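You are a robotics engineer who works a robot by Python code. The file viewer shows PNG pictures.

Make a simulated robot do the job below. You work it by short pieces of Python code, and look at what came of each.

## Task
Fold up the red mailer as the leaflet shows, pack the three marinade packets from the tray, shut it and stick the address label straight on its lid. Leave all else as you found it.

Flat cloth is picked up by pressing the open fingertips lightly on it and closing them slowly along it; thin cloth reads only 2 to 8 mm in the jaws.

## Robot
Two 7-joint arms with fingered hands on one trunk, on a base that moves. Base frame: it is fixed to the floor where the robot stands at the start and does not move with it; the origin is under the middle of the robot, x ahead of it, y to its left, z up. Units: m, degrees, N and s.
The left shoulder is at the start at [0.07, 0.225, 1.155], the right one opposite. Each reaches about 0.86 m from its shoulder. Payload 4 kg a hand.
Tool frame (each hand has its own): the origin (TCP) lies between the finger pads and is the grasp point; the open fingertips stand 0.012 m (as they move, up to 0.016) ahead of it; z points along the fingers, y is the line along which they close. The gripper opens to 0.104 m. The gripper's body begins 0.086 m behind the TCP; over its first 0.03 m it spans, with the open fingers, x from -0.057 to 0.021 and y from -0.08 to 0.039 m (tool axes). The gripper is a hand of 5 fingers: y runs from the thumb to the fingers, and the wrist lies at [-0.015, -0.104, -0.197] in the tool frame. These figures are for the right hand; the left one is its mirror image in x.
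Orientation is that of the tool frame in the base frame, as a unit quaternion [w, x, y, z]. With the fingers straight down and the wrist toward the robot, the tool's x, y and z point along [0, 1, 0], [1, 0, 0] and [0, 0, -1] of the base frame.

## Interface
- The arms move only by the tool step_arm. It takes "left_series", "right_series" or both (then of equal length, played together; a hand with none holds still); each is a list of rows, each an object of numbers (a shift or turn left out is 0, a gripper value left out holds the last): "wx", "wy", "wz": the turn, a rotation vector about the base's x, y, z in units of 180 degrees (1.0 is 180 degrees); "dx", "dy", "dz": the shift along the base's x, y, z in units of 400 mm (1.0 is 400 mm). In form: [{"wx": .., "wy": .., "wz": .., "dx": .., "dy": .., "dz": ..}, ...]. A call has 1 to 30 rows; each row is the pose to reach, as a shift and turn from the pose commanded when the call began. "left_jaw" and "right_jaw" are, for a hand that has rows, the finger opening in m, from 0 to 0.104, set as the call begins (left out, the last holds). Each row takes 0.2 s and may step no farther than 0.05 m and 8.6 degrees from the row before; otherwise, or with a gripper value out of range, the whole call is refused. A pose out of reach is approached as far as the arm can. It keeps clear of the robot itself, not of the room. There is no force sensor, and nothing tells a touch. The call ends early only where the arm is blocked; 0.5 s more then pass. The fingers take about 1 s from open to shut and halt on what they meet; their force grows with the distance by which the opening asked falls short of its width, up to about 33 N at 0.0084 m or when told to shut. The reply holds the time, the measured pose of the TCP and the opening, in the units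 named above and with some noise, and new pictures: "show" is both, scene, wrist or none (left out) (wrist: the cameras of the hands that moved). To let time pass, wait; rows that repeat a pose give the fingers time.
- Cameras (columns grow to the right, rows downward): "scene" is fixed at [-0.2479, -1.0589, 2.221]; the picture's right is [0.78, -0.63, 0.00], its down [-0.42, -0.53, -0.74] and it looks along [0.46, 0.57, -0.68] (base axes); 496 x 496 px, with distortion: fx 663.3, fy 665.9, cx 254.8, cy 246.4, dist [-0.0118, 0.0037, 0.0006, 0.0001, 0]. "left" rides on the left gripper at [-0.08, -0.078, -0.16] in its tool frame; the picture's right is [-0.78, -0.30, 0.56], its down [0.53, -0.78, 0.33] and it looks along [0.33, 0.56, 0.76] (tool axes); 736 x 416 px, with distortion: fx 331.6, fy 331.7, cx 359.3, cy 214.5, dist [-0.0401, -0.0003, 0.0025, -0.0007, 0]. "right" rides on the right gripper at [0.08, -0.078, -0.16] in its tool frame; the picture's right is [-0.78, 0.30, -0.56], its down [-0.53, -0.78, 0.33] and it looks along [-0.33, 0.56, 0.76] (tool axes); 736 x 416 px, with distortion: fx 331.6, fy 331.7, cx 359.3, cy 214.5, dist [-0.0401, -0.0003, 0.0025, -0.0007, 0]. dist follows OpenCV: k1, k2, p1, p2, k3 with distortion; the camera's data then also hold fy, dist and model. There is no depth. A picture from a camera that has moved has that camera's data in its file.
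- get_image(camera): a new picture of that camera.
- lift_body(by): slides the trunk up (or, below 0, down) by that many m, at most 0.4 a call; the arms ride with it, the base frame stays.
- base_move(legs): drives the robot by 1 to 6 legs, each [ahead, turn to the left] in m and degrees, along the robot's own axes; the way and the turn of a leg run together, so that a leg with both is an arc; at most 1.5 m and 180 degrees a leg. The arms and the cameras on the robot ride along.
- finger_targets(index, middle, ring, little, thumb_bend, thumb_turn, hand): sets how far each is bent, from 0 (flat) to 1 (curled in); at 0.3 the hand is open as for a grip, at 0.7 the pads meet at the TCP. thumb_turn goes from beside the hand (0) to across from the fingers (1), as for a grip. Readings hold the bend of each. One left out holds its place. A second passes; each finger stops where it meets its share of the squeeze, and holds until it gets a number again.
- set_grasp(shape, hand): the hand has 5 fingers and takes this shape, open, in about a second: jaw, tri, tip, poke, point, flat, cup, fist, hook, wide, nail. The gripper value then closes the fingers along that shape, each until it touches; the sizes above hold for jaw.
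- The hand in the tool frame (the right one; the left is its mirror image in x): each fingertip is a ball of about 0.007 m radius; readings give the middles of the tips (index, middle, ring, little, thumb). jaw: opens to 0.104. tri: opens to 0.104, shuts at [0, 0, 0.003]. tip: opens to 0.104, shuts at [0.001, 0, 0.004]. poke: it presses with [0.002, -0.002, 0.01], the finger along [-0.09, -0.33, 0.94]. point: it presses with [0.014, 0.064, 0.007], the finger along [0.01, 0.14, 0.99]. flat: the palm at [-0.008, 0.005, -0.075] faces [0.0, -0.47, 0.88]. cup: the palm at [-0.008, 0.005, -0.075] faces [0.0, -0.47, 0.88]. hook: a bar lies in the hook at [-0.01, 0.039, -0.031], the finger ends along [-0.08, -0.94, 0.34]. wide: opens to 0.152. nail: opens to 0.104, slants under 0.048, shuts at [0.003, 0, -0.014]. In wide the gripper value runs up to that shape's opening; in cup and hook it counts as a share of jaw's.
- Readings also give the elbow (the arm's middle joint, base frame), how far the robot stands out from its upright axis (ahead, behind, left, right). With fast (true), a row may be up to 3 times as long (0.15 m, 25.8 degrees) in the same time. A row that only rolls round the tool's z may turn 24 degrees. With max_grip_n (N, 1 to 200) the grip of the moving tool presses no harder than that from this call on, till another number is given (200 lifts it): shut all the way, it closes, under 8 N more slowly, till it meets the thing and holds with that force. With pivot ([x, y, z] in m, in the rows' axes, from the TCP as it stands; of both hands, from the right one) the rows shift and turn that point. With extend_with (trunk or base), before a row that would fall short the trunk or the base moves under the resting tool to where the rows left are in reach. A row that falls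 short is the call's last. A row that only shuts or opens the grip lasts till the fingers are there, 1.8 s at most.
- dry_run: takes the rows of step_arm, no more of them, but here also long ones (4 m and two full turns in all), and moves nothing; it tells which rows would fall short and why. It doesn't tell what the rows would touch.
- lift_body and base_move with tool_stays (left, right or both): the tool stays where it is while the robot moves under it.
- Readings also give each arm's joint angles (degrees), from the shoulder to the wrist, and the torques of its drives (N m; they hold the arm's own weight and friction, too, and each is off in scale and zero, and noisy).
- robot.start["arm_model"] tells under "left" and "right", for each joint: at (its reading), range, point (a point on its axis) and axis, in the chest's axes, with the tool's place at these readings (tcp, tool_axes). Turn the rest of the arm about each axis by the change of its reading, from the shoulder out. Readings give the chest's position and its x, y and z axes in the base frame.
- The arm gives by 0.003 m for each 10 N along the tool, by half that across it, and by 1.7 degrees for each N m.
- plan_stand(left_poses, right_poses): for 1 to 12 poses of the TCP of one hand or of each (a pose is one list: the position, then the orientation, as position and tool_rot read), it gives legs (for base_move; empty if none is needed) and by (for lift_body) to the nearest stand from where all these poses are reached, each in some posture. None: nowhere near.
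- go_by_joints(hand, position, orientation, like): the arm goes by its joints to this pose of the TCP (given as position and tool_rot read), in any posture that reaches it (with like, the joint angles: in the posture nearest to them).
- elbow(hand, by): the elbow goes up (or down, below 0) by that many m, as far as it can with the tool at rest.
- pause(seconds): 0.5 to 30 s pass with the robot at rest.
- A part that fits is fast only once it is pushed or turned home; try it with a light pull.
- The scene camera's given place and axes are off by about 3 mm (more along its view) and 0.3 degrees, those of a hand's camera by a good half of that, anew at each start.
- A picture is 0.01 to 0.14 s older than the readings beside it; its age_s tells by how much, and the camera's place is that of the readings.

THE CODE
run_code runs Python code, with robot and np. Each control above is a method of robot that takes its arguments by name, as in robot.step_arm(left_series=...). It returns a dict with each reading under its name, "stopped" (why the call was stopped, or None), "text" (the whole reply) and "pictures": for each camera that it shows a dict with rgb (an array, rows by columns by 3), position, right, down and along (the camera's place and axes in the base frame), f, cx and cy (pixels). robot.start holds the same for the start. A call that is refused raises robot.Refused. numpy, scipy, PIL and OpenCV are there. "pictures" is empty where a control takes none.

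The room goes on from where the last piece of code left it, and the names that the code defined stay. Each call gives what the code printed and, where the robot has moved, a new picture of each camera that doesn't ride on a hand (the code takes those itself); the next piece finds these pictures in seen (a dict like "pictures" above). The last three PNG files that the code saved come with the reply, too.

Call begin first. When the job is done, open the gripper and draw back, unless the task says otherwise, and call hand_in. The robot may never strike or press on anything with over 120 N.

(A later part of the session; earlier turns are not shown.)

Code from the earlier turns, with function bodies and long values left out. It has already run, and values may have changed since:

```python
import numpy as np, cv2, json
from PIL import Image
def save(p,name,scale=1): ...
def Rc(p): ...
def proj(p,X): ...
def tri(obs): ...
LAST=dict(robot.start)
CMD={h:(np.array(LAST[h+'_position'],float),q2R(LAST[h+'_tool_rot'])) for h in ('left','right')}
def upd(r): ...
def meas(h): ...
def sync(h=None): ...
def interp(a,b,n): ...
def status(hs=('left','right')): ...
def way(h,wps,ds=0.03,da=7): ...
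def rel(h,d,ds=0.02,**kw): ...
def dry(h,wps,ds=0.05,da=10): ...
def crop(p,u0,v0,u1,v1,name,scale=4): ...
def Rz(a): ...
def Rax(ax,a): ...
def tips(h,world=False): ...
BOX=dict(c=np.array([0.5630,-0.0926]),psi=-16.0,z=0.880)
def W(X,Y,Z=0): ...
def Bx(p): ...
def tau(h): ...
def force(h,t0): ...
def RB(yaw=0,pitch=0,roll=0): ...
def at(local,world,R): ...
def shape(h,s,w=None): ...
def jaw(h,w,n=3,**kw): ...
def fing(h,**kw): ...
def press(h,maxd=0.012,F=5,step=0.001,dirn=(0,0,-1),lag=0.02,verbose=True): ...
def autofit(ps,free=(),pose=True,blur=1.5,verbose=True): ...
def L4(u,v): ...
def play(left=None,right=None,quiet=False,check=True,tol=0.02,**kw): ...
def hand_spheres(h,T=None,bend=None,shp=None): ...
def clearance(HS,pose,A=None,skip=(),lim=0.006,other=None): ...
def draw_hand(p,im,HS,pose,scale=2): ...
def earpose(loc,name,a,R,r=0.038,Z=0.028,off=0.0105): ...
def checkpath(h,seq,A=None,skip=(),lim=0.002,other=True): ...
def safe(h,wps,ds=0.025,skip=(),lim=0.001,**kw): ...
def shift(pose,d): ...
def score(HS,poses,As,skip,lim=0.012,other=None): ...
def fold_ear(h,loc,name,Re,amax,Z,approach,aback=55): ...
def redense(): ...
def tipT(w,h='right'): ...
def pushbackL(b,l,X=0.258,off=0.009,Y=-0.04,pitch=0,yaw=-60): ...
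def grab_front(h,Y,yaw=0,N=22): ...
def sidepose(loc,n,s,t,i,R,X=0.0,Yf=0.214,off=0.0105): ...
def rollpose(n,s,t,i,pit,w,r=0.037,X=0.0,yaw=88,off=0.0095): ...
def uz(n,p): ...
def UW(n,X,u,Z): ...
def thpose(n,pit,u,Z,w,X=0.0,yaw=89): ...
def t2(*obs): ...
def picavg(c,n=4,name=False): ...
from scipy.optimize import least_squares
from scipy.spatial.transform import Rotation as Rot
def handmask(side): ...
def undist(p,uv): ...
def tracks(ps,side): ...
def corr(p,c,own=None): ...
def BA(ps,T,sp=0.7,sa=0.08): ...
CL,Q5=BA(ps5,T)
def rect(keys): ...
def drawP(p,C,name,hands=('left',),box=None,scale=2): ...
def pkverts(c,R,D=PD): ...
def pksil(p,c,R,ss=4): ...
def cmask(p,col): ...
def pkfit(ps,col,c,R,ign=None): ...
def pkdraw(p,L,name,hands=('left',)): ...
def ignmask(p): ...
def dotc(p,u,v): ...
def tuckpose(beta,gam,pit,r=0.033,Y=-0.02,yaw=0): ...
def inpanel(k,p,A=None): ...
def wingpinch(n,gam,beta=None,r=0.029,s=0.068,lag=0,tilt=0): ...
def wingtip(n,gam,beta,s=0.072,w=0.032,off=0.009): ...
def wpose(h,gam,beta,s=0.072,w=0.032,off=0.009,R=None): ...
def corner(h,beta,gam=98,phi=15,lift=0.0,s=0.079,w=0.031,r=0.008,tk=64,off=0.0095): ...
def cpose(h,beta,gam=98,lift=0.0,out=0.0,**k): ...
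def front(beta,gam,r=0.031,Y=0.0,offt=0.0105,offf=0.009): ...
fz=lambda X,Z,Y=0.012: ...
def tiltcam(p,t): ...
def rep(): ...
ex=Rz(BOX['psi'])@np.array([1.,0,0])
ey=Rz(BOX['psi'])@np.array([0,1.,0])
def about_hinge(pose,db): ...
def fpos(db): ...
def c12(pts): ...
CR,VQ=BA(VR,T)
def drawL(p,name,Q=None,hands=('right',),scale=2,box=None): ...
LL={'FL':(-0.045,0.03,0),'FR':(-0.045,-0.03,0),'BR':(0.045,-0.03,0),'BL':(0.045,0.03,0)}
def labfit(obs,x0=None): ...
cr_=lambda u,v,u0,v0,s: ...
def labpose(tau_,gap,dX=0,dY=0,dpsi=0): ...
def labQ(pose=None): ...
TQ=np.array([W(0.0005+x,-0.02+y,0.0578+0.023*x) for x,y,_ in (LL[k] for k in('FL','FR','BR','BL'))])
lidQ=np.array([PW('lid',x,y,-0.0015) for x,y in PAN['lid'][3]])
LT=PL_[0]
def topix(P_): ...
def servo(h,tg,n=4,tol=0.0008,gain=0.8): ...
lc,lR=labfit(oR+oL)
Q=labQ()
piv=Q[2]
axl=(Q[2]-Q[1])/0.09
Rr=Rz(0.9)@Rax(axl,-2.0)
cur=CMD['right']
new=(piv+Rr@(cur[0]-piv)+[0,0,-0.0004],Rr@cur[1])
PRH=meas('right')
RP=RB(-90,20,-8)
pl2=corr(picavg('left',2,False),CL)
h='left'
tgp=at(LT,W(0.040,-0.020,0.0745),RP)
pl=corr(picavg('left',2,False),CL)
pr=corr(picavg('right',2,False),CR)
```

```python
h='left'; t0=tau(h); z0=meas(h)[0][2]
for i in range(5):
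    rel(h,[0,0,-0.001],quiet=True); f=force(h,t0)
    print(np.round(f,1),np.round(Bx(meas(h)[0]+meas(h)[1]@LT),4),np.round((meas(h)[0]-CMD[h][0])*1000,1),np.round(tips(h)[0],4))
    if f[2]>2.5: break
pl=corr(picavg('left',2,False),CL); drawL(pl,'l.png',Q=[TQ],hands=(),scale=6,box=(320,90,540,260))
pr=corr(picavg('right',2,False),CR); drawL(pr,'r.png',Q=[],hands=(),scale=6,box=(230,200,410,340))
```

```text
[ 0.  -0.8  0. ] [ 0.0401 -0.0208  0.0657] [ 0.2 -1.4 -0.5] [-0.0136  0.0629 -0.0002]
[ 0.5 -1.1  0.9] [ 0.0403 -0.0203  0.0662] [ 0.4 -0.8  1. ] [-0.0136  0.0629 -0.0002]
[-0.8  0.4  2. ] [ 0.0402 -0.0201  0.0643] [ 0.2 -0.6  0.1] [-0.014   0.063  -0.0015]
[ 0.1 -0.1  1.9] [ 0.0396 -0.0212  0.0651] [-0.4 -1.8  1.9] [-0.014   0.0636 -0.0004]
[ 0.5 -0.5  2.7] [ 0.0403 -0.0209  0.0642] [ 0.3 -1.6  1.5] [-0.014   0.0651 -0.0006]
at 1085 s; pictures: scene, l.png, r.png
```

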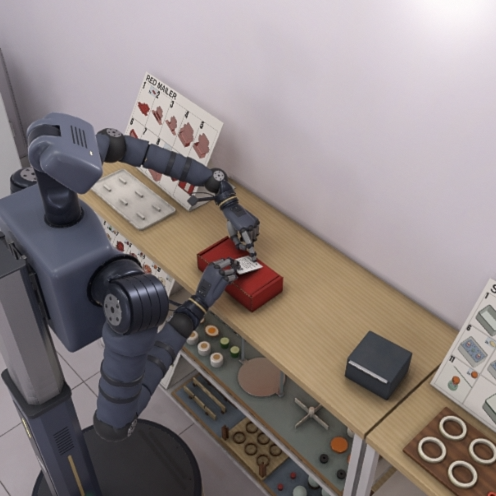

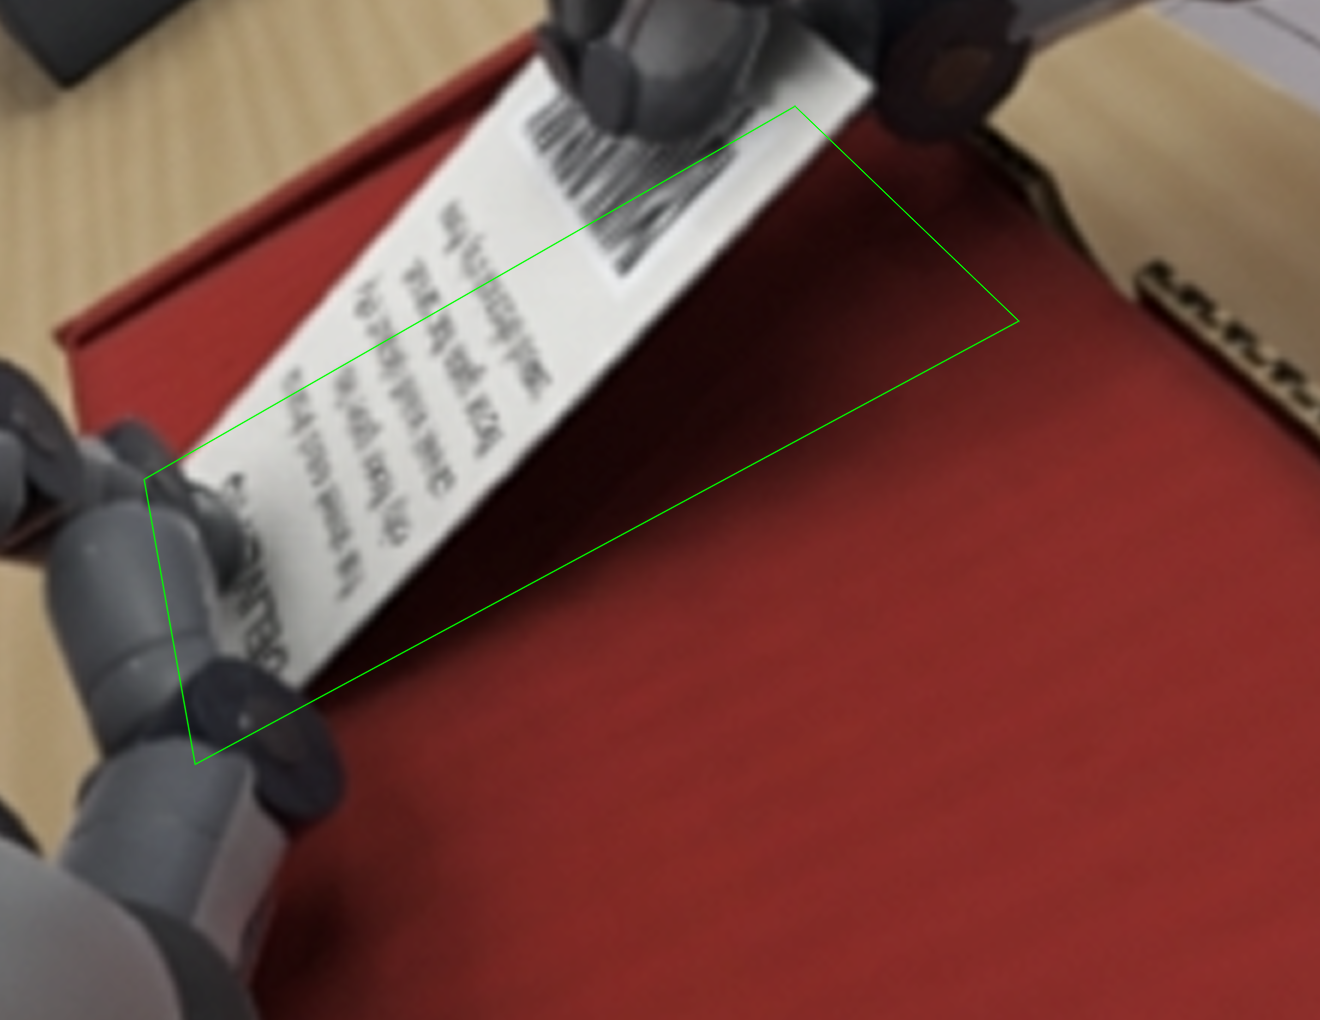

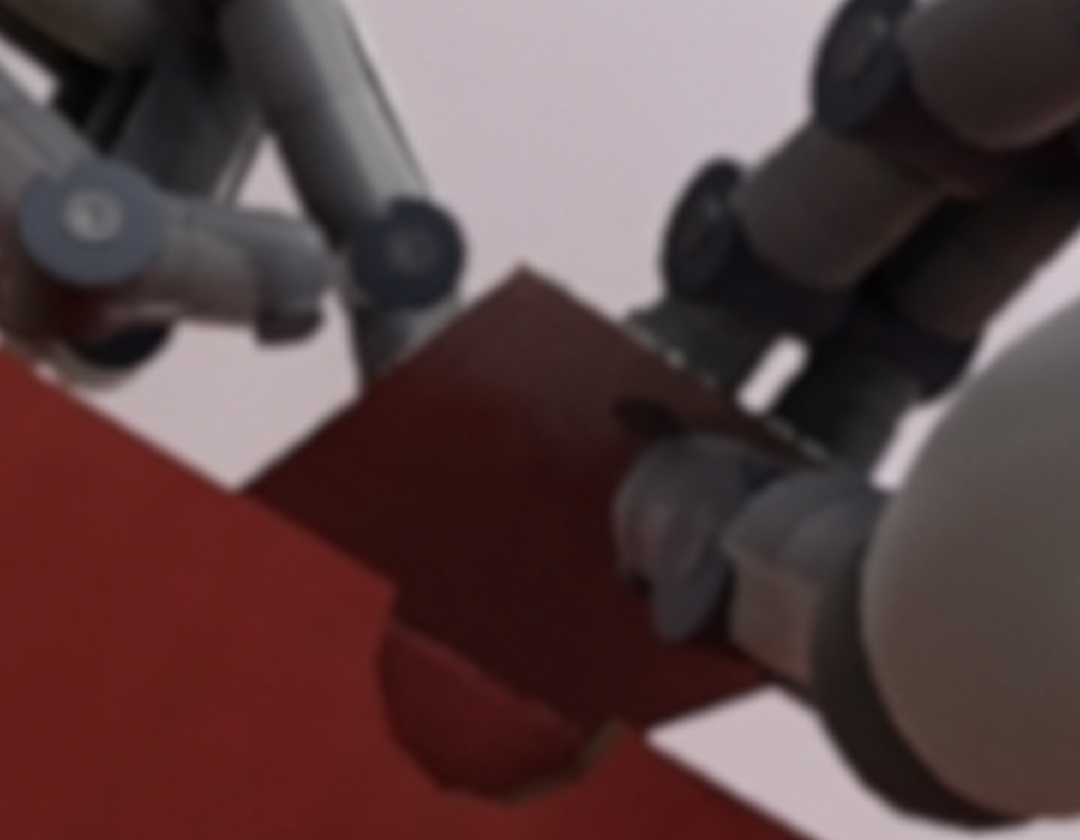

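```python
print(LAST['right_bend'])
fing('right',index=0.6,middle=0.6)
print(LAST['right_bend'],np.round(tips('right'),4)[[0,1,4]])
pl=corr(picavg('left',2,False),CL); drawL(pl,'l.png',Q=[TQ],hands=(),scale=6,box=(320,70,540,240))
pr=corr(picavg('right',2,False),CR); drawL(pr,'r.png',Q=[],hands=(),scale=6,box=(230,200,410,340))
```

```text
[0.71, 0.71, 1.0, 1.0, 0.71, 1.0]
[0.66, 0.65, 1.0, 1.0, 0.71, 1.0] [[ 0.0091  0.0132  0.0029]
 [-0.0072  0.0145  0.003 ]
 [ 0.0002 -0.0057  0.0034]]
at 1087 s; pictures: scene, l.png, r.png
```

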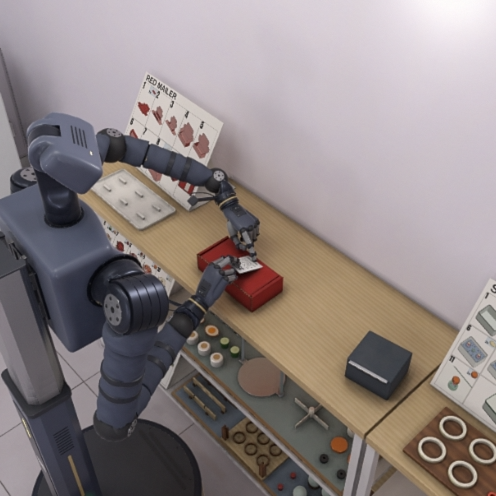

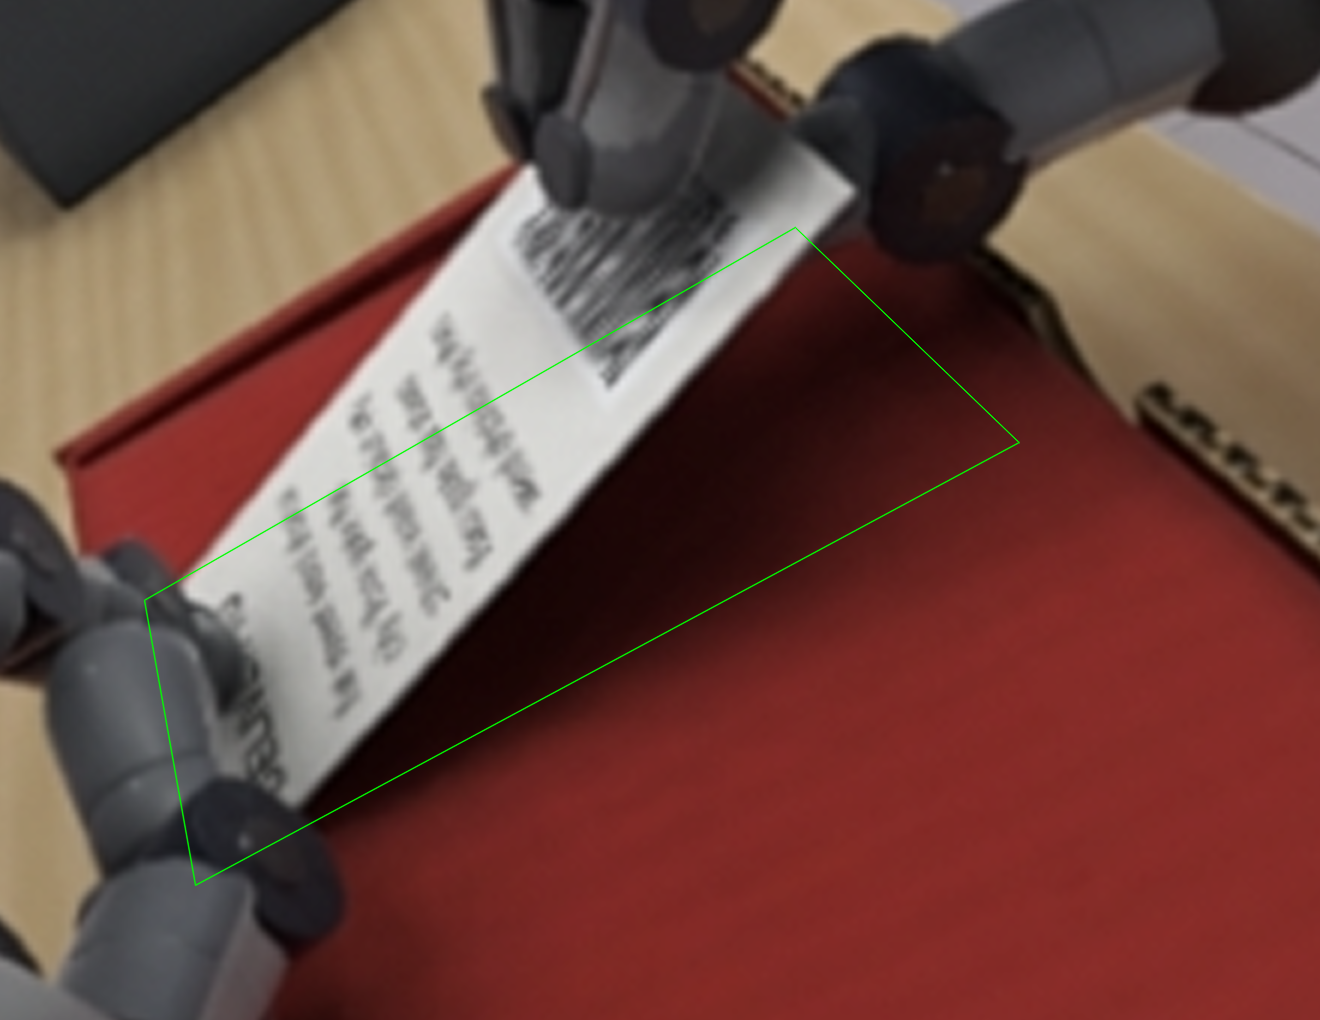

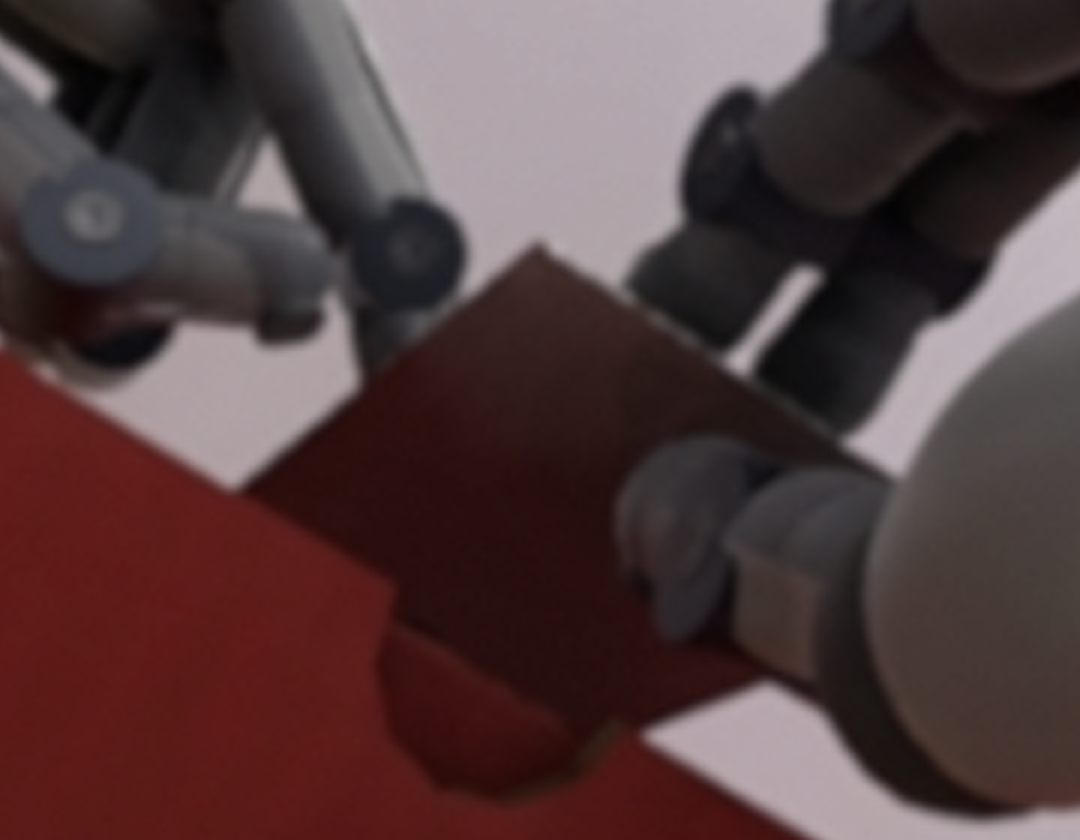

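```python
X,e=tri([(pl,*cr_(857,188,320,70,6)),(pr,*cr_(540,242,230,200,6))]); print(np.round(Bx(X),4),e)
# edge points: left edge, right edge
def edgefit(pts,cor,x0):
    def res(x):
        R=Rot.from_rotvec(x[3:]).as_matrix(); C={k:x[:3]+R@np.array(v) for k,v in LL.items()}; r=[]
        for p,(a,b),uv in pts:
            n=np.cross(C[a]-p['position'],C[b]-p['position']); n/=np.linalg.norm(n); d=Rc(p)@np.r_[undist(p,uv)[0],1]; r.append(331*n@d/np.linalg.norm(d))
        for p,k,uv in cor: r+=list(proj(p,C[k])[0]-np.array(uv))
        r+=[(Bx(C[k])[2]-0.0582)*1000 for k in('BL','BR')]
        return np.array(r)
    s=least_squares(res,x0,x_scale=[.001]*3+[.01]*3); R=Rot.from_rotvec(s.x[3:]).as_matrix()
    print('res',np.round(s.fun,1),'ypr',np.round(Rot.from_matrix(Rz(BOX['psi']).T@R).as_euler('ZYX',degrees=True),1)); print(np.round([Bx(s.x[:3]+R@np.array(LL[k])) for k in('FL','FR','BR','BL')],4))
x0=np.r_[lc,Rot.from_matrix(lR).as_rotvec()]
cl=lambda u,v:cr_(u,v,320,70,6); crr=lambda u,v:cr_(u,v,230,200,6)
edgefit([(pl,('FL','BL'),cl(302,806)),(pl,('FR','BR'),cl(186,580)),(pl,('FR','BR'),cl(525,166)),(pr,('FL','BL'),crr(240,490)),(pr,('FR','BR'),crr(645,731)),(pr,('FR','BR'),crr(765,681)),(pr,('FL','FR'),crr(885,472))],[(pl,'FL',cl(857,188)),(pr,'FL',crr(540,242))],x0)
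```

```text
[-0.0396  0.0103  0.0887] [0.00018136678802208172, 0.0001813667880220724]
res [-1.1 -0.8 -0.4 -1.   0.   0.3 -0.1  0.5 -0.5 -0.4  0.1 -1.6 -1.1] ypr [-0.6 20.8 -0.5]
[[-0.0398  0.0104  0.0886]
 [-0.0403 -0.0496  0.089 ]
 [ 0.0439 -0.0504  0.0571]
 [ 0.0443  0.0096  0.0566]]
at 1087 s; pictures: none, as the robot has not moved
```

```python
cur=CMD['right']
play(right=[(cur[0]-d*ex-[0,0,min(d*0.15,0.003)],cur[1]) for d in np.arange(0.002,0.0361,0.002)])
pl=corr(picavg('left',2,False),CL); drawL(pl,'l.png',Q=[TQ],hands=(),scale=6,box=(320,70,540,240))
crop(picavg('scene',3,False),190,215,290,315,'s.png',8)
```

```text
right p [ 0.4867 -0.0336  0.964 ] err [1.7993 0.2337 1.5476] ang 0.5 w 0.0115 q [-24.5, 3.7, -31.6, 109.7, 30.9, 34.8, -47.6]
at 1090 s; pictures: scene, l.png, s.png
```

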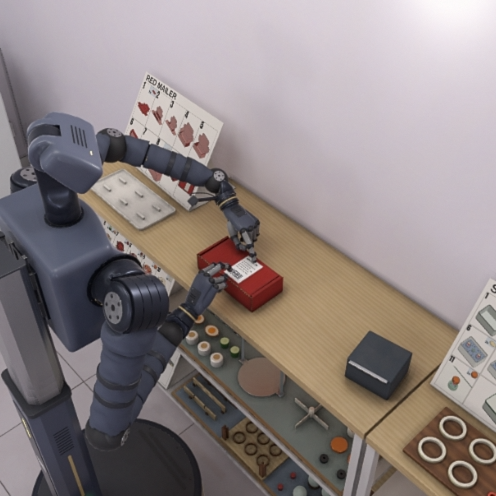

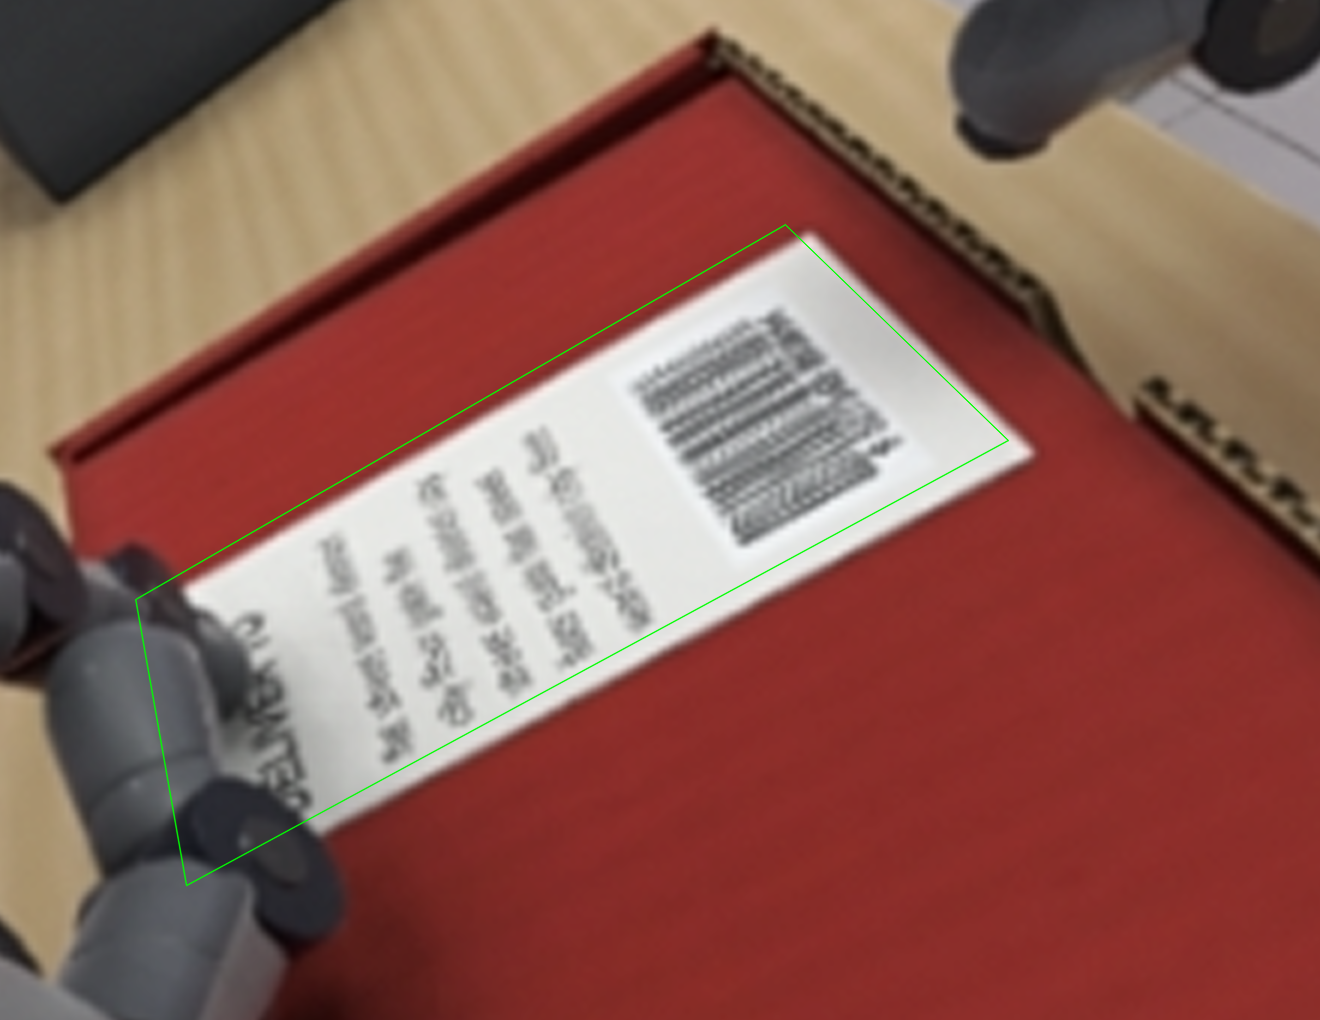

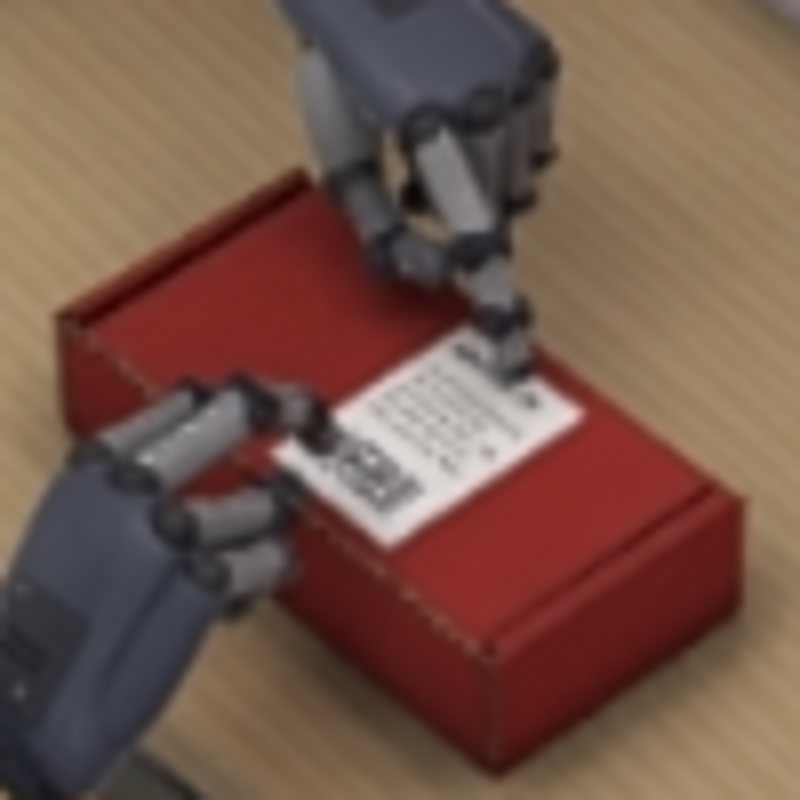

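```python
cur=CMD['right']
play(right=way('right',[(cur[0]-0.02*ex+[0,-0.01,0.03],cur[1]),(W(-0.05,-0.20,0.15),RB(20,55))],0.025))
rel('left',[0,0,0.008],ds=0.002); 
safe('left',[at(LT,W(0.085,-0.03,0.13),RB(-90,0,-5))],skip=[('*','lid')])
pl=corr(picavg('left',4,False),CL)
def topview(p,name,z=0.0572):
    xs=np.arange(0.075,-0.075,-0.00025); ys=np.arange(0.13,-0.13,-0.00025); XX,YY=np.meshgrid(xs,ys,indexing='ij')
    Pw=(np.stack([XX.ravel(),YY.ravel(),z+0.025*XX.ravel()],1)@Rz(BOX['psi']).T)+[*BOX['c'],BOX['z']]
    uv=proj(p,Pw).astype(np.float32)
    im=cv2.remap(np.ascontiguousarray(p['rgb']).astype(np.uint8),uv[:,0].reshape(XX.shape),uv[:,1].reshape(XX.shape),cv2.INTER_CUBIC)
    hsv=cv2.cvtColor(im,cv2.COLOR_RGB2HSV); m=((hsv[...,1]<70)&(hsv[...,2]>150)).astype(np.uint8); m[:80]=0; m[-80:]=0; m[:,:400]=0; m[:,800:]=0
    cs,_=cv2.findContours(m,cv2.RETR_EXTERNAL,cv2.CHAIN_APPROX_NONE)
    if cs:
        (cx,cy),(w_,h_),a=cv2.minAreaRect(max(cs,key=cv2.contourArea)); print('label centre X %.4f Y %.4f size %.4f %.4f angle %.2f'%(0.075-cy*0.00025,0.13-cx*0.00025,w_*0.00025,h_*0.00025,(a+45)%90-45))
    Image.fromarray(im).save(name)
topview(pl,'o.png'); save(pl,'l.png',2)
```

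```text
right p [ 0.5157 -0.2077  1.0346] err [0.0123 2.0419 2.1   ] ang 0.4 w 0.0115 q [-24.8, 25.8, 8.0, 135.1, 59.3, -19.3, -29.1]
left p [0.6024 0.0358 0.929 ] err [-0.6713  0.2294 -0.4955] ang 0.1 w 0.0297 q [78.2, 32.2, -103.5, 73.9, -29.6, 45.4, 100.0]
left p [0.6468 0.0332 1.0125] err [-1.8681  0.8262  1.3846] ang 0.2 w 0.0297 q [98.8, 21.3, -115.3, 69.2, -38.4, 52.2, 121.9]
label centre X -0.0014 Y -0.0191 size 0.0604 0.0897 angle 0.36
at 1095 s; pictures: scene, o.png, l.png
```

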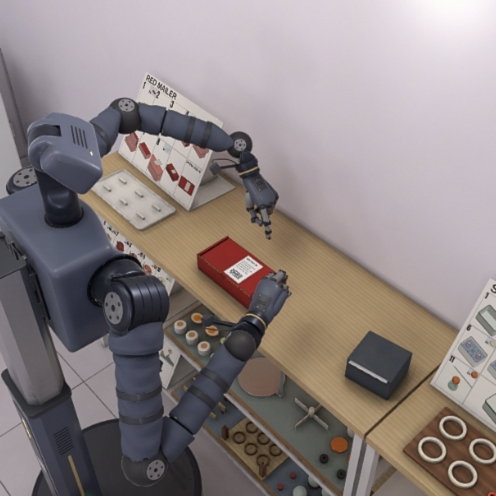

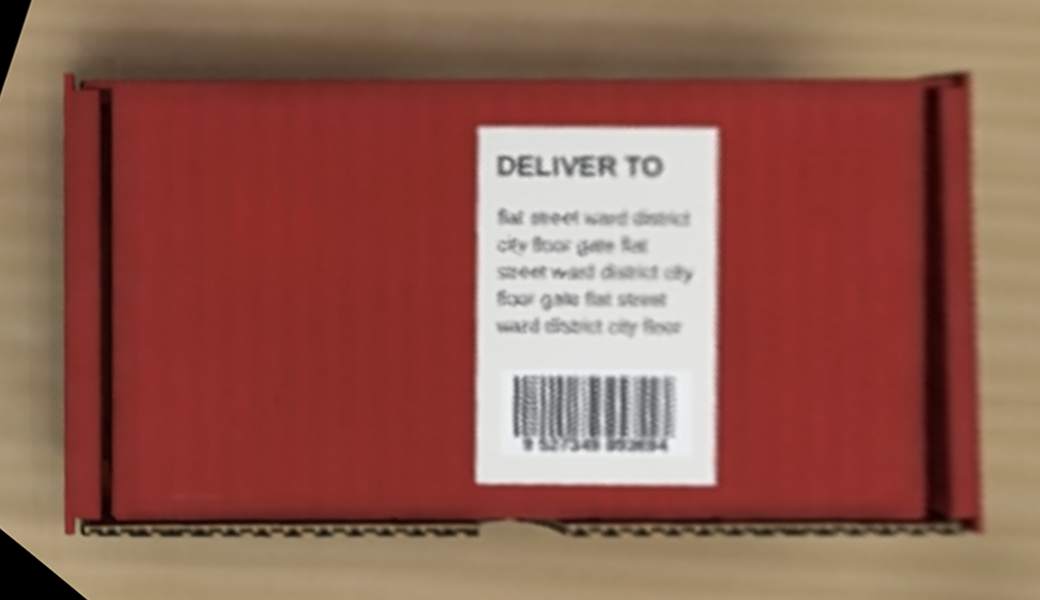

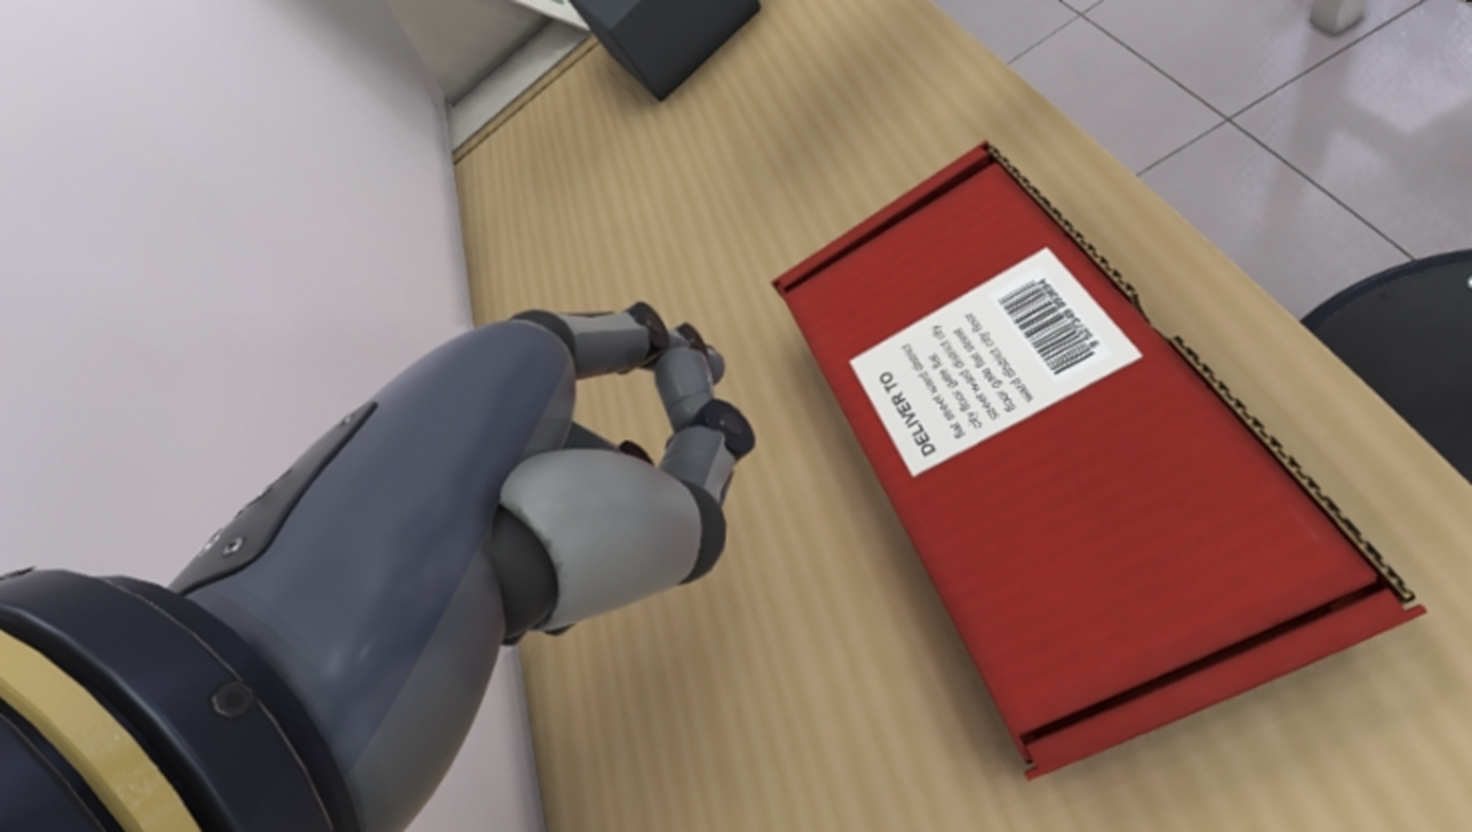

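```python
h='left'; RP=RB(-90,8,0); LT=np.array(tips(h)[0]); LT=np.array([-0.0136,0.0629,-0.0002])
def dab(X,Y,F=7,hold=1.0):
    zs=0.0572+0.025*X
    play(left=way(h,[at(LT,W(X,Y,zs+0.022),RP)],0.02),quiet=True); play(left=way(h,[at(LT,W(X,Y,zs+0.010),RP)],0.004),quiet=True)
    t0=tau(h); log=[]
    for i in range(10):
        rel(h,[0,0,-0.0012],quiet=True); f=force(h,t0)[2]; log.append(round(float(f),1))
        if f>F: break
    upd(robot.pause(seconds=hold))
    print((X,Y),log,'tip',np.round(Bx(tips(h,True)[0]),4),'lag',np.round((meas(h)[0]-CMD[h][0])*1000,1))
    play(left=way(h,[at(LT,W(X,Y,zs+0.022),RP)],0.005),quiet=True)
dab(-0.001,-0.019,F=7)
safe('left',[at(LT,W(0.085,-0.03,0.13),RB(-90,0,-5))],skip=[('*','lid')])
pl=corr(picavg('left',4,False),CL); topview(pl,'o.png')
```

```text
(-0.001, -0.019) [-0.6, -1.6, -0.7, -0.5, -0.2, 0.3, 0.7, 2.3, 3.7, 4.3] tip [-0.0031 -0.0223  0.0615] lag [-0.8 -1.5  3.6]
left p [0.6446 0.0293 1.0129] err [-4.0681 -3.0738  1.7846] ang 0.4 w 0.0298 q [98.7, 21.2, -115.0, 69.1, -38.1, 52.1, 121.7]
label centre X -0.0005 Y -0.0180 size 0.0604 0.0898 angle 0.77
at 1106 s; pictures: scene, o.png
```

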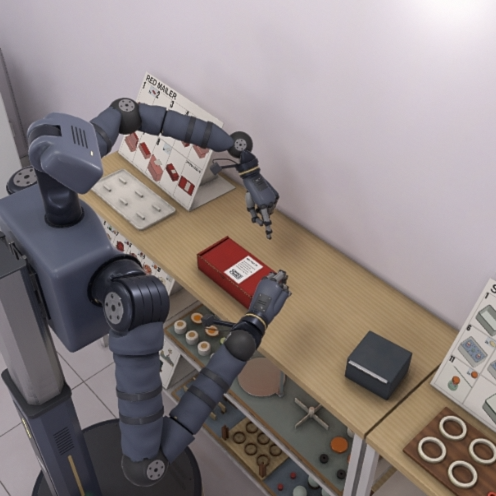

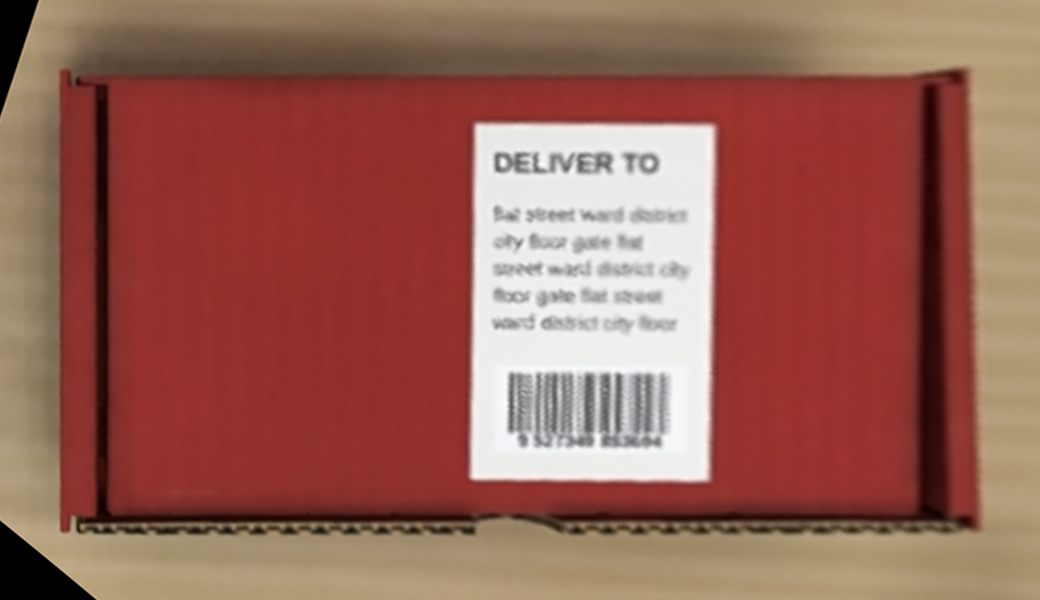

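```python
def dab2(X,Y,depth=0.0075,hold=1.0):
    zs=0.0572+0.025*X; zc=zs+0.0055
    play(left=way(h,[at(LT,W(X,Y,zs+0.022),RP)],0.02),quiet=True); play(left=way(h,[at(LT,W(X,Y,zs+0.010),RP)],0.004),quiet=True)
    t0=tau(h)
    play(left=way(h,[at(LT,W(X,Y,zc-depth),RP)],0.002),quiet=True,tol=0.015)
    upd(robot.pause(seconds=hold))
    print((X,Y),'F',np.round(force(h,t0),1),'tip',np.round(Bx(tips(h,True)[0]),4),'lag',np.round((meas(h)[0]-CMD[h][0])*1000,1),np.round(tips(h)[0],4))
    play(left=way(h,[at(LT,W(X,Y,zs+0.022),RP)],0.005),quiet=True)
dab2(0.0,-0.017,depth=0.009,hold=2)
for X,Y in ((0.031,-0.001),(0.031,-0.033),(-0.031,-0.033),(-0.031,-0.001)): dab2(X,Y,depth=0.008)
safe('left',[at(LT,W(0.085,-0.03,0.13),RB(-90,0,-5))],skip=[('*','lid')])
pl=corr(picavg('left',4,False),CL); topview(pl,'o.png')
```

```text
(0.0, -0.017) F [-0.   2.6  6.4] tip [-0.0013 -0.0193  0.0604] lag [ 0.1 -1.3  4.2] [-0.0148  0.0643 -0.0015]
(0.031, -0.001) F [ 1.7 -0.4  4.4] tip [ 0.0312 -0.0054  0.0597] lag [ 0.3 -1.9  2.6] [-0.0136  0.0655 -0.0005]
(0.031, -0.033) F [-0.5  1.9  8.8] tip [ 0.03   -0.0368  0.0614] lag [ 0.  -1.6  3.2] [-0.0147  0.0654 -0.0014]
(-0.031, -0.033) F [-0.2 -0.3  4.5] tip [-0.0343 -0.0365  0.0588] lag [-1.4 -1.8  3. ] [-0.0154  0.065  -0.0009]
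(-0.031, -0.001) F [ 1.2 -0.1  5.6] tip [-0.0323 -0.0029  0.0592] lag [-1.3 -1.6  3. ] [-0.0135  0.0636 -0.0015]
left p [0.6492 0.0325 1.0111] err [ 0.5319  0.1262 -0.0154] ang 0.5 w 0.0297 q [99.0, 20.7, -116.4, 68.1, -36.5, 52.0, 120.5]
label centre X -0.0012 Y -0.0181 size 0.0602 0.0894 angle 0.57
at 1140 s; pictures: scene, o.png
```

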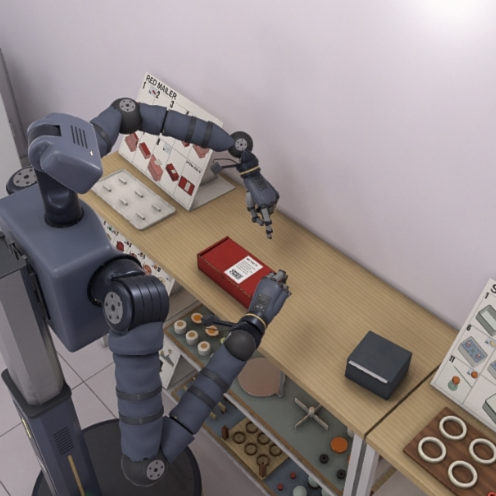

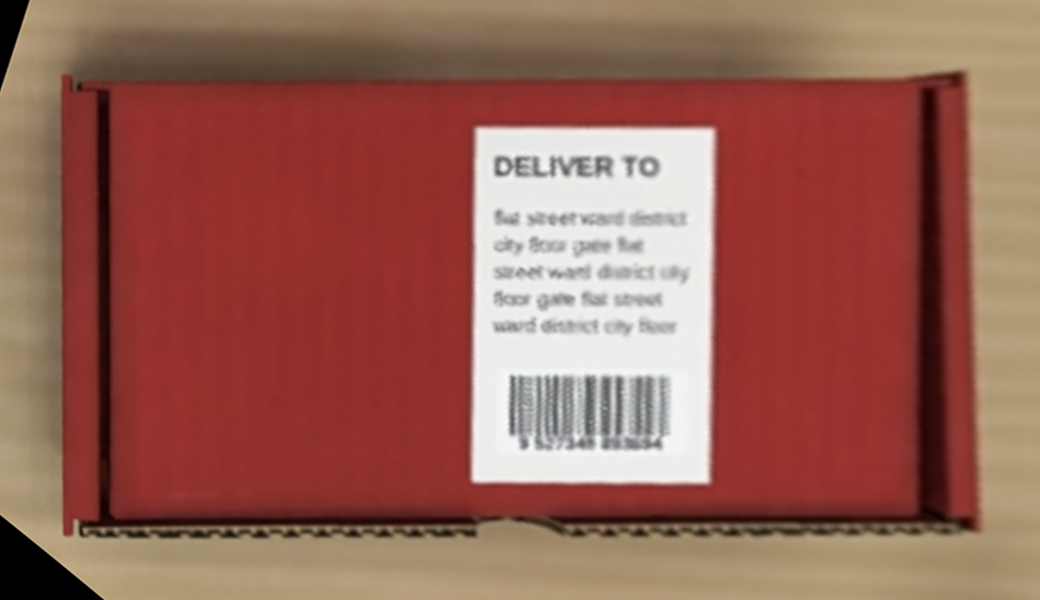

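```python
h='right'; jaw(h,0.02,max_grip_n=200); TRr=np.array(tips(h)); tfr=(TRr[0]+TRr[1])/2
Rh=RB(75,3)
hold_=lambda z: at(tfr,W(0.0,-0.066,z),Rh)
RP=RB(-90,25,0)
print(checkpath(h,way(h,[hold_(0.11),hold_(0.07)],0.006,3),lim=0.012)); print(dry(h,[hold_(0.11),hold_(0.058)])[:120])
print({k:v for k,v in clearance(hand_spheres('left'),at(LT,W(0,-0.012,0.062),RP),lim=0.02,other=(hand_spheres('right'),hold_(0.062))).items() if k[1] in ('lid','otherhand','leaflet')})
```

```text
{('index_d', 'lid'): (2.5, 31), ('thumb_d', 'lid'): (1.2, 31), ('middle_d', 'lid'): (2.4, 31), ('thumb_d', 'wingR'): (4.1, 31), ('thumb_d', 'TR'): (2.9, 31), ('thumb_d', 'IR'): (3.7, 31), ('thumb_d', 'SR'): (9.7, 31)}
every row is in reach
right fingertips at the last pose, as now bent (base frame): [[0.548, -0.069, 0.941], [0.565, -0.0
{('middle_p', 'lid'): 7.4, ('ring_d', 'lid'): 8.4, ('little_m', 'lid'): 12.2, ('little_d', 'lid'): 12.7, ('thumb_d', 'lid'): 6.3, ('thumb_m', 'lid'): 5.8, ('ring_m', 'lid'): 7.9, ('index_d', 'lid'): -5.6, ('ring_p', 'lid'): 8.0, ('little_p', 'lid'): 12.4, ('index_m', 'lid'): 9.7, ('middle_m', 'lid'): 5.7, ('middle_d', 'lid'): 6.2}
at 1141 s; pictures: scene
```

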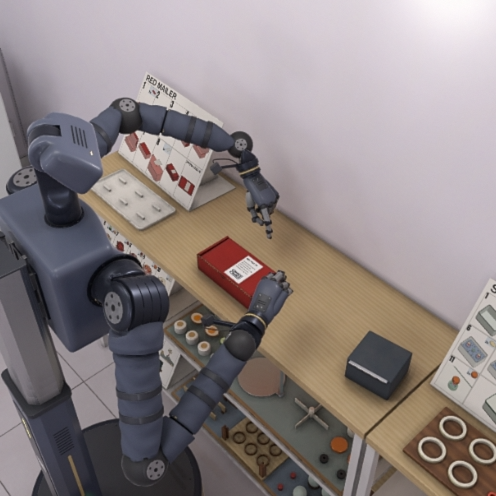

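```python
h='right'; jaw(h,0.008); TRr=np.array(tips(h)); tfr=(TRr[0]+TRr[1])/2
Rh=RB(75,0)
safe(h,[hold_(0.11),hold_(0.072)]); t0=tau(h)
play(right=way(h,[hold_(0.0585)],0.002)); print('hold F',np.round(force(h,t0),1))
h='left'; RP=RB(-90,20,0)
safe(h,[at(LT,W(0,-0.018,0.085),RP)]); play(left=way(h,[at(LT,W(0,-0.018,0.068),RP)],0.004),quiet=True); t0=tau(h)
pa=corr(picavg('right',2,False),CR)
play(left=way(h,[at(LT,W(0,-0.018,0.0575),RP)],0.002),quiet=True); print('rub F',np.round(force(h,t0),1),np.round(Bx(tips(h,True)[0]),4))
play(left=way(h,[at(LT,W(0,-0.008,0.0575),RP)],0.0012),quiet=True); print('rub F',np.round(force(h,t0),1),np.round(Bx(tips(h,True)[0]),4))
play(left=way(h,[at(LT,W(0,-0.008,0.085),RP)],0.004),quiet=True)
pb=corr(picavg('right',2,False),CR)
play(right=way('right',[hold_(0.08)],0.004),quiet=True); safe('right',[(W(-0.03,-0.20,0.14),RB(60,25))])
safe('left',[at(LT,W(0.085,-0.03,0.13),RB(-90,0,-5))])
pl=corr(picavg('left',4,False),CL); topview(pl,'o.png')
im=np.concatenate([np.array(p['rgb'])[120:400,130:420] for p in (pa,pb)],1).astype(np.uint8); Image.fromarray(cv2.resize(im,None,fx=2.5,fy=2.5,interpolation=cv2.INTER_CUBIC)).save('r.png')
```

```text
right p [ 0.555  -0.081   0.9582] err [ 0.173   2.0176 -0.15  ] ang 0.3 w 0.0085 q [39.8, 29.3, -38.0, 102.9, 69.3, -83.1, -31.3]
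right p [ 0.5553 -0.0805  0.9488] err [0.473  2.5176 3.95  ] ang 0.5 w 0.0092 q [39.0, 29.3, -38.4, 102.2, 68.6, -81.9, -32.3]
hold F [-1.5 -2.2  8.1]
left p [0.5626 0.0303 0.9457] err [-0.7869 -4.6399 -0.099 ] ang 0.1 w 0.0297 q [82.8, 40.0, -108.3, 94.1, -36.2, 28.3, 104.2]
rub F [ 0.8 -0.8  1.1] [-0.0009 -0.0207  0.0603]
rub F [ 1.3 -3.1  1.5] [-0.0022 -0.0111  0.062 ]
right p [ 0.5343 -0.2038  1.0243] err [-1.3449  4.6339  1.8   ] ang 0.5 w 0.0071 q [12.3, 47.2, -4.0, 114.7, 92.4, -66.2, -40.1]
left p [0.6474 0.0291 1.0114] err [-1.2681 -3.2738  0.2846] ang 0.3 w 0.0297 q [99.0, 20.4, -116.3, 68.2, -36.8, 52.0, 120.6]
label centre X -0.0010 Y -0.0184 size 0.0605 0.0898 angle 0.83
at 1161 s; pictures: scene, o.png, r.png
```

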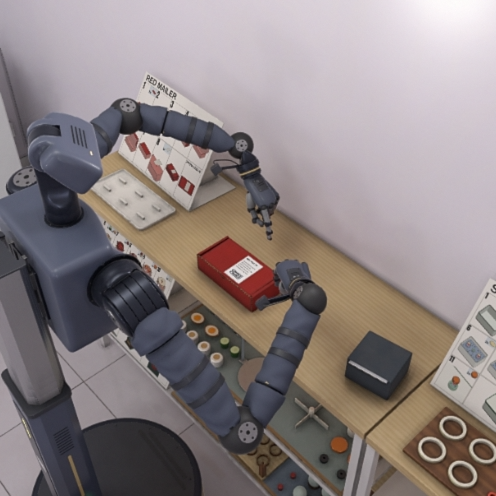

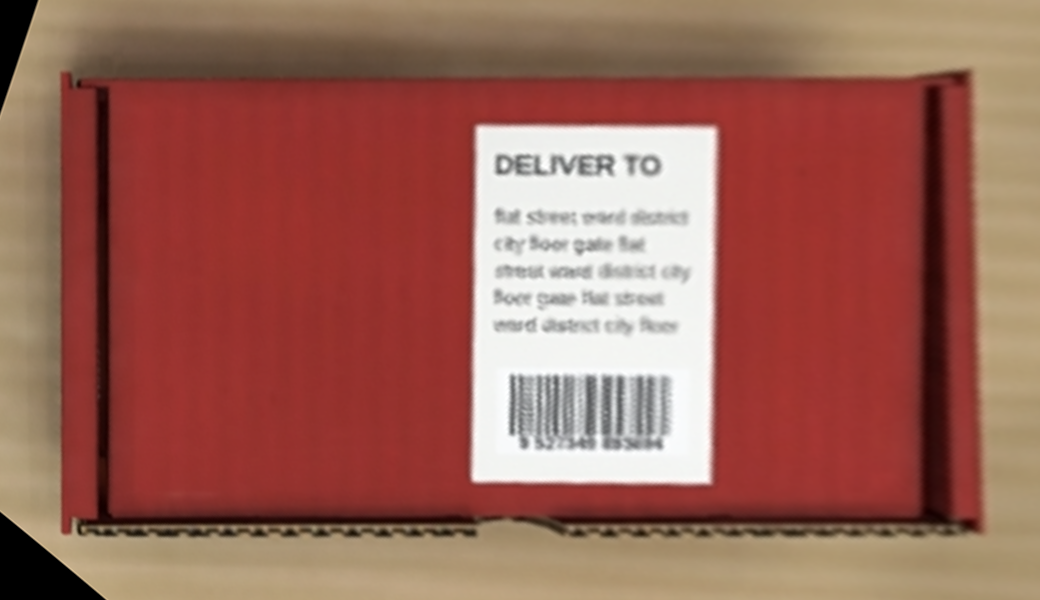

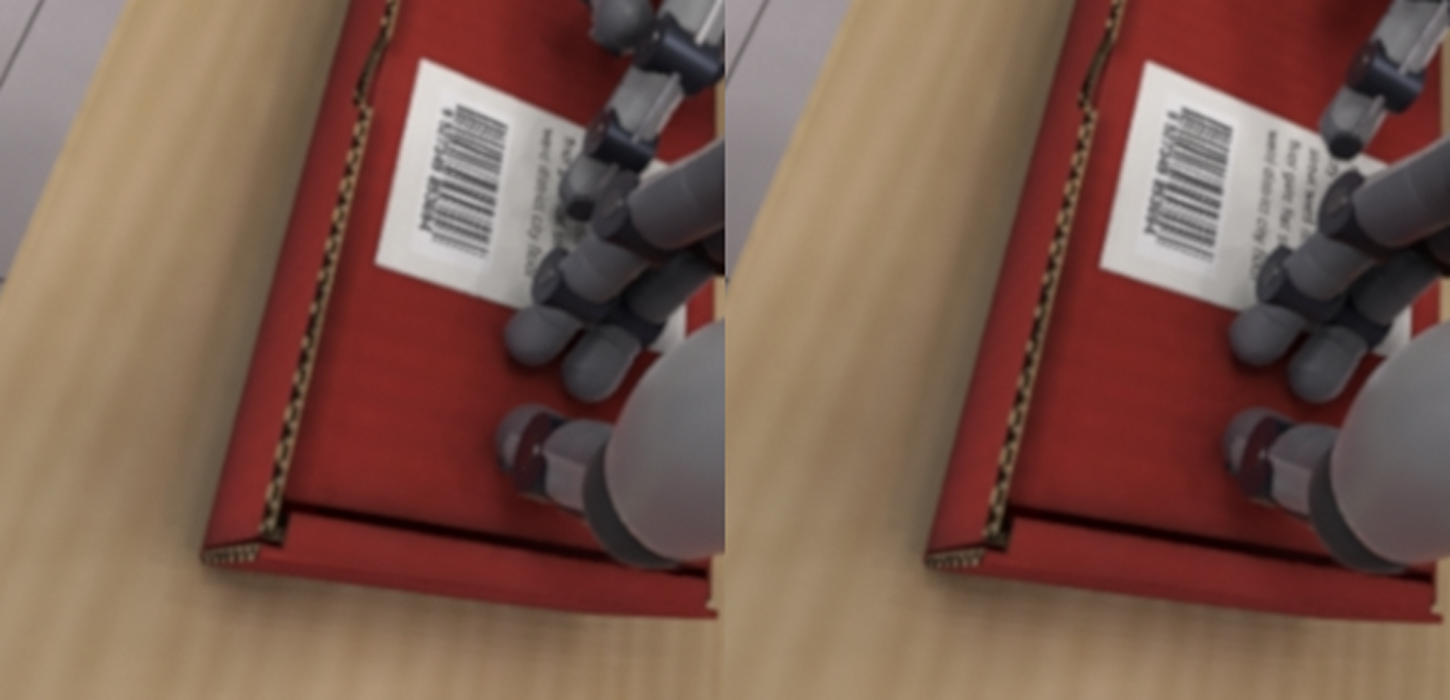

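```python
wl=[(W(0.02,0.12,0.16),RB(-80,8,-3)),(W(-0.04,0.20,0.16),RB(-70,25))]
print({k:v for k,v in checkpath('left',way('left',wl,0.006,3),lim=0.03).items() if k[1] in('leaflet','otherhand')})
safe('left',wl)
pl=corr(picavg('left',3,False),CL); pr=corr(picavg('right',3,False),CR)
autofit([pl,pr],['lid'])
r=upd(robot.lift_body(by=0.08)); sync('left'); sync('right'); print(r['stopped'])
for h in ('left','right'): shape(h,'jaw',0.104)
status()
upd(robot.pause(seconds=5))
ps=picavg('scene',3,False)
im=np.concatenate([np.array(robot.start['pictures']['scene']['rgb']),np.array(ps['rgb'])],1).astype(np.uint8)
Image.fromarray(cv2.resize(im,None,fx=1.6,fy=1.6,interpolation=cv2.INTER_CUBIC)).save('cmp.png')
save(pl,'l.png',2); save(pr,'r.png',2)
```

```text
{}
left p [0.4952 0.1912 1.0454] err [-4.305   1.1443  2.9   ] ang 0.2 w 0.0297 q [104.5, 79.7, -120.9, 122.3, -40.6, 25.4, 114.8]
c [ 0.5516 -0.0082] psi 3.8 {'lid': 91.3} rms 0.095
None
left p [0.4963 0.1905 1.1239] err [ 0.9 -0.2  1. ] ang 0.0 w 0.0968 q [104.4, 79.6, -120.7, 122.2, -40.7, 25.4, 115.0]
right p [ 0.5353 -0.2055  1.1036] err [ 0.2 -0.2  0.5] ang 0.1 w 0.0991 q [12.2, 46.6, -3.5, 114.7, 92.1, -66.8, -40.2]
at 1175 s; pictures: scene, cmp.png, l.png, r.png
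```

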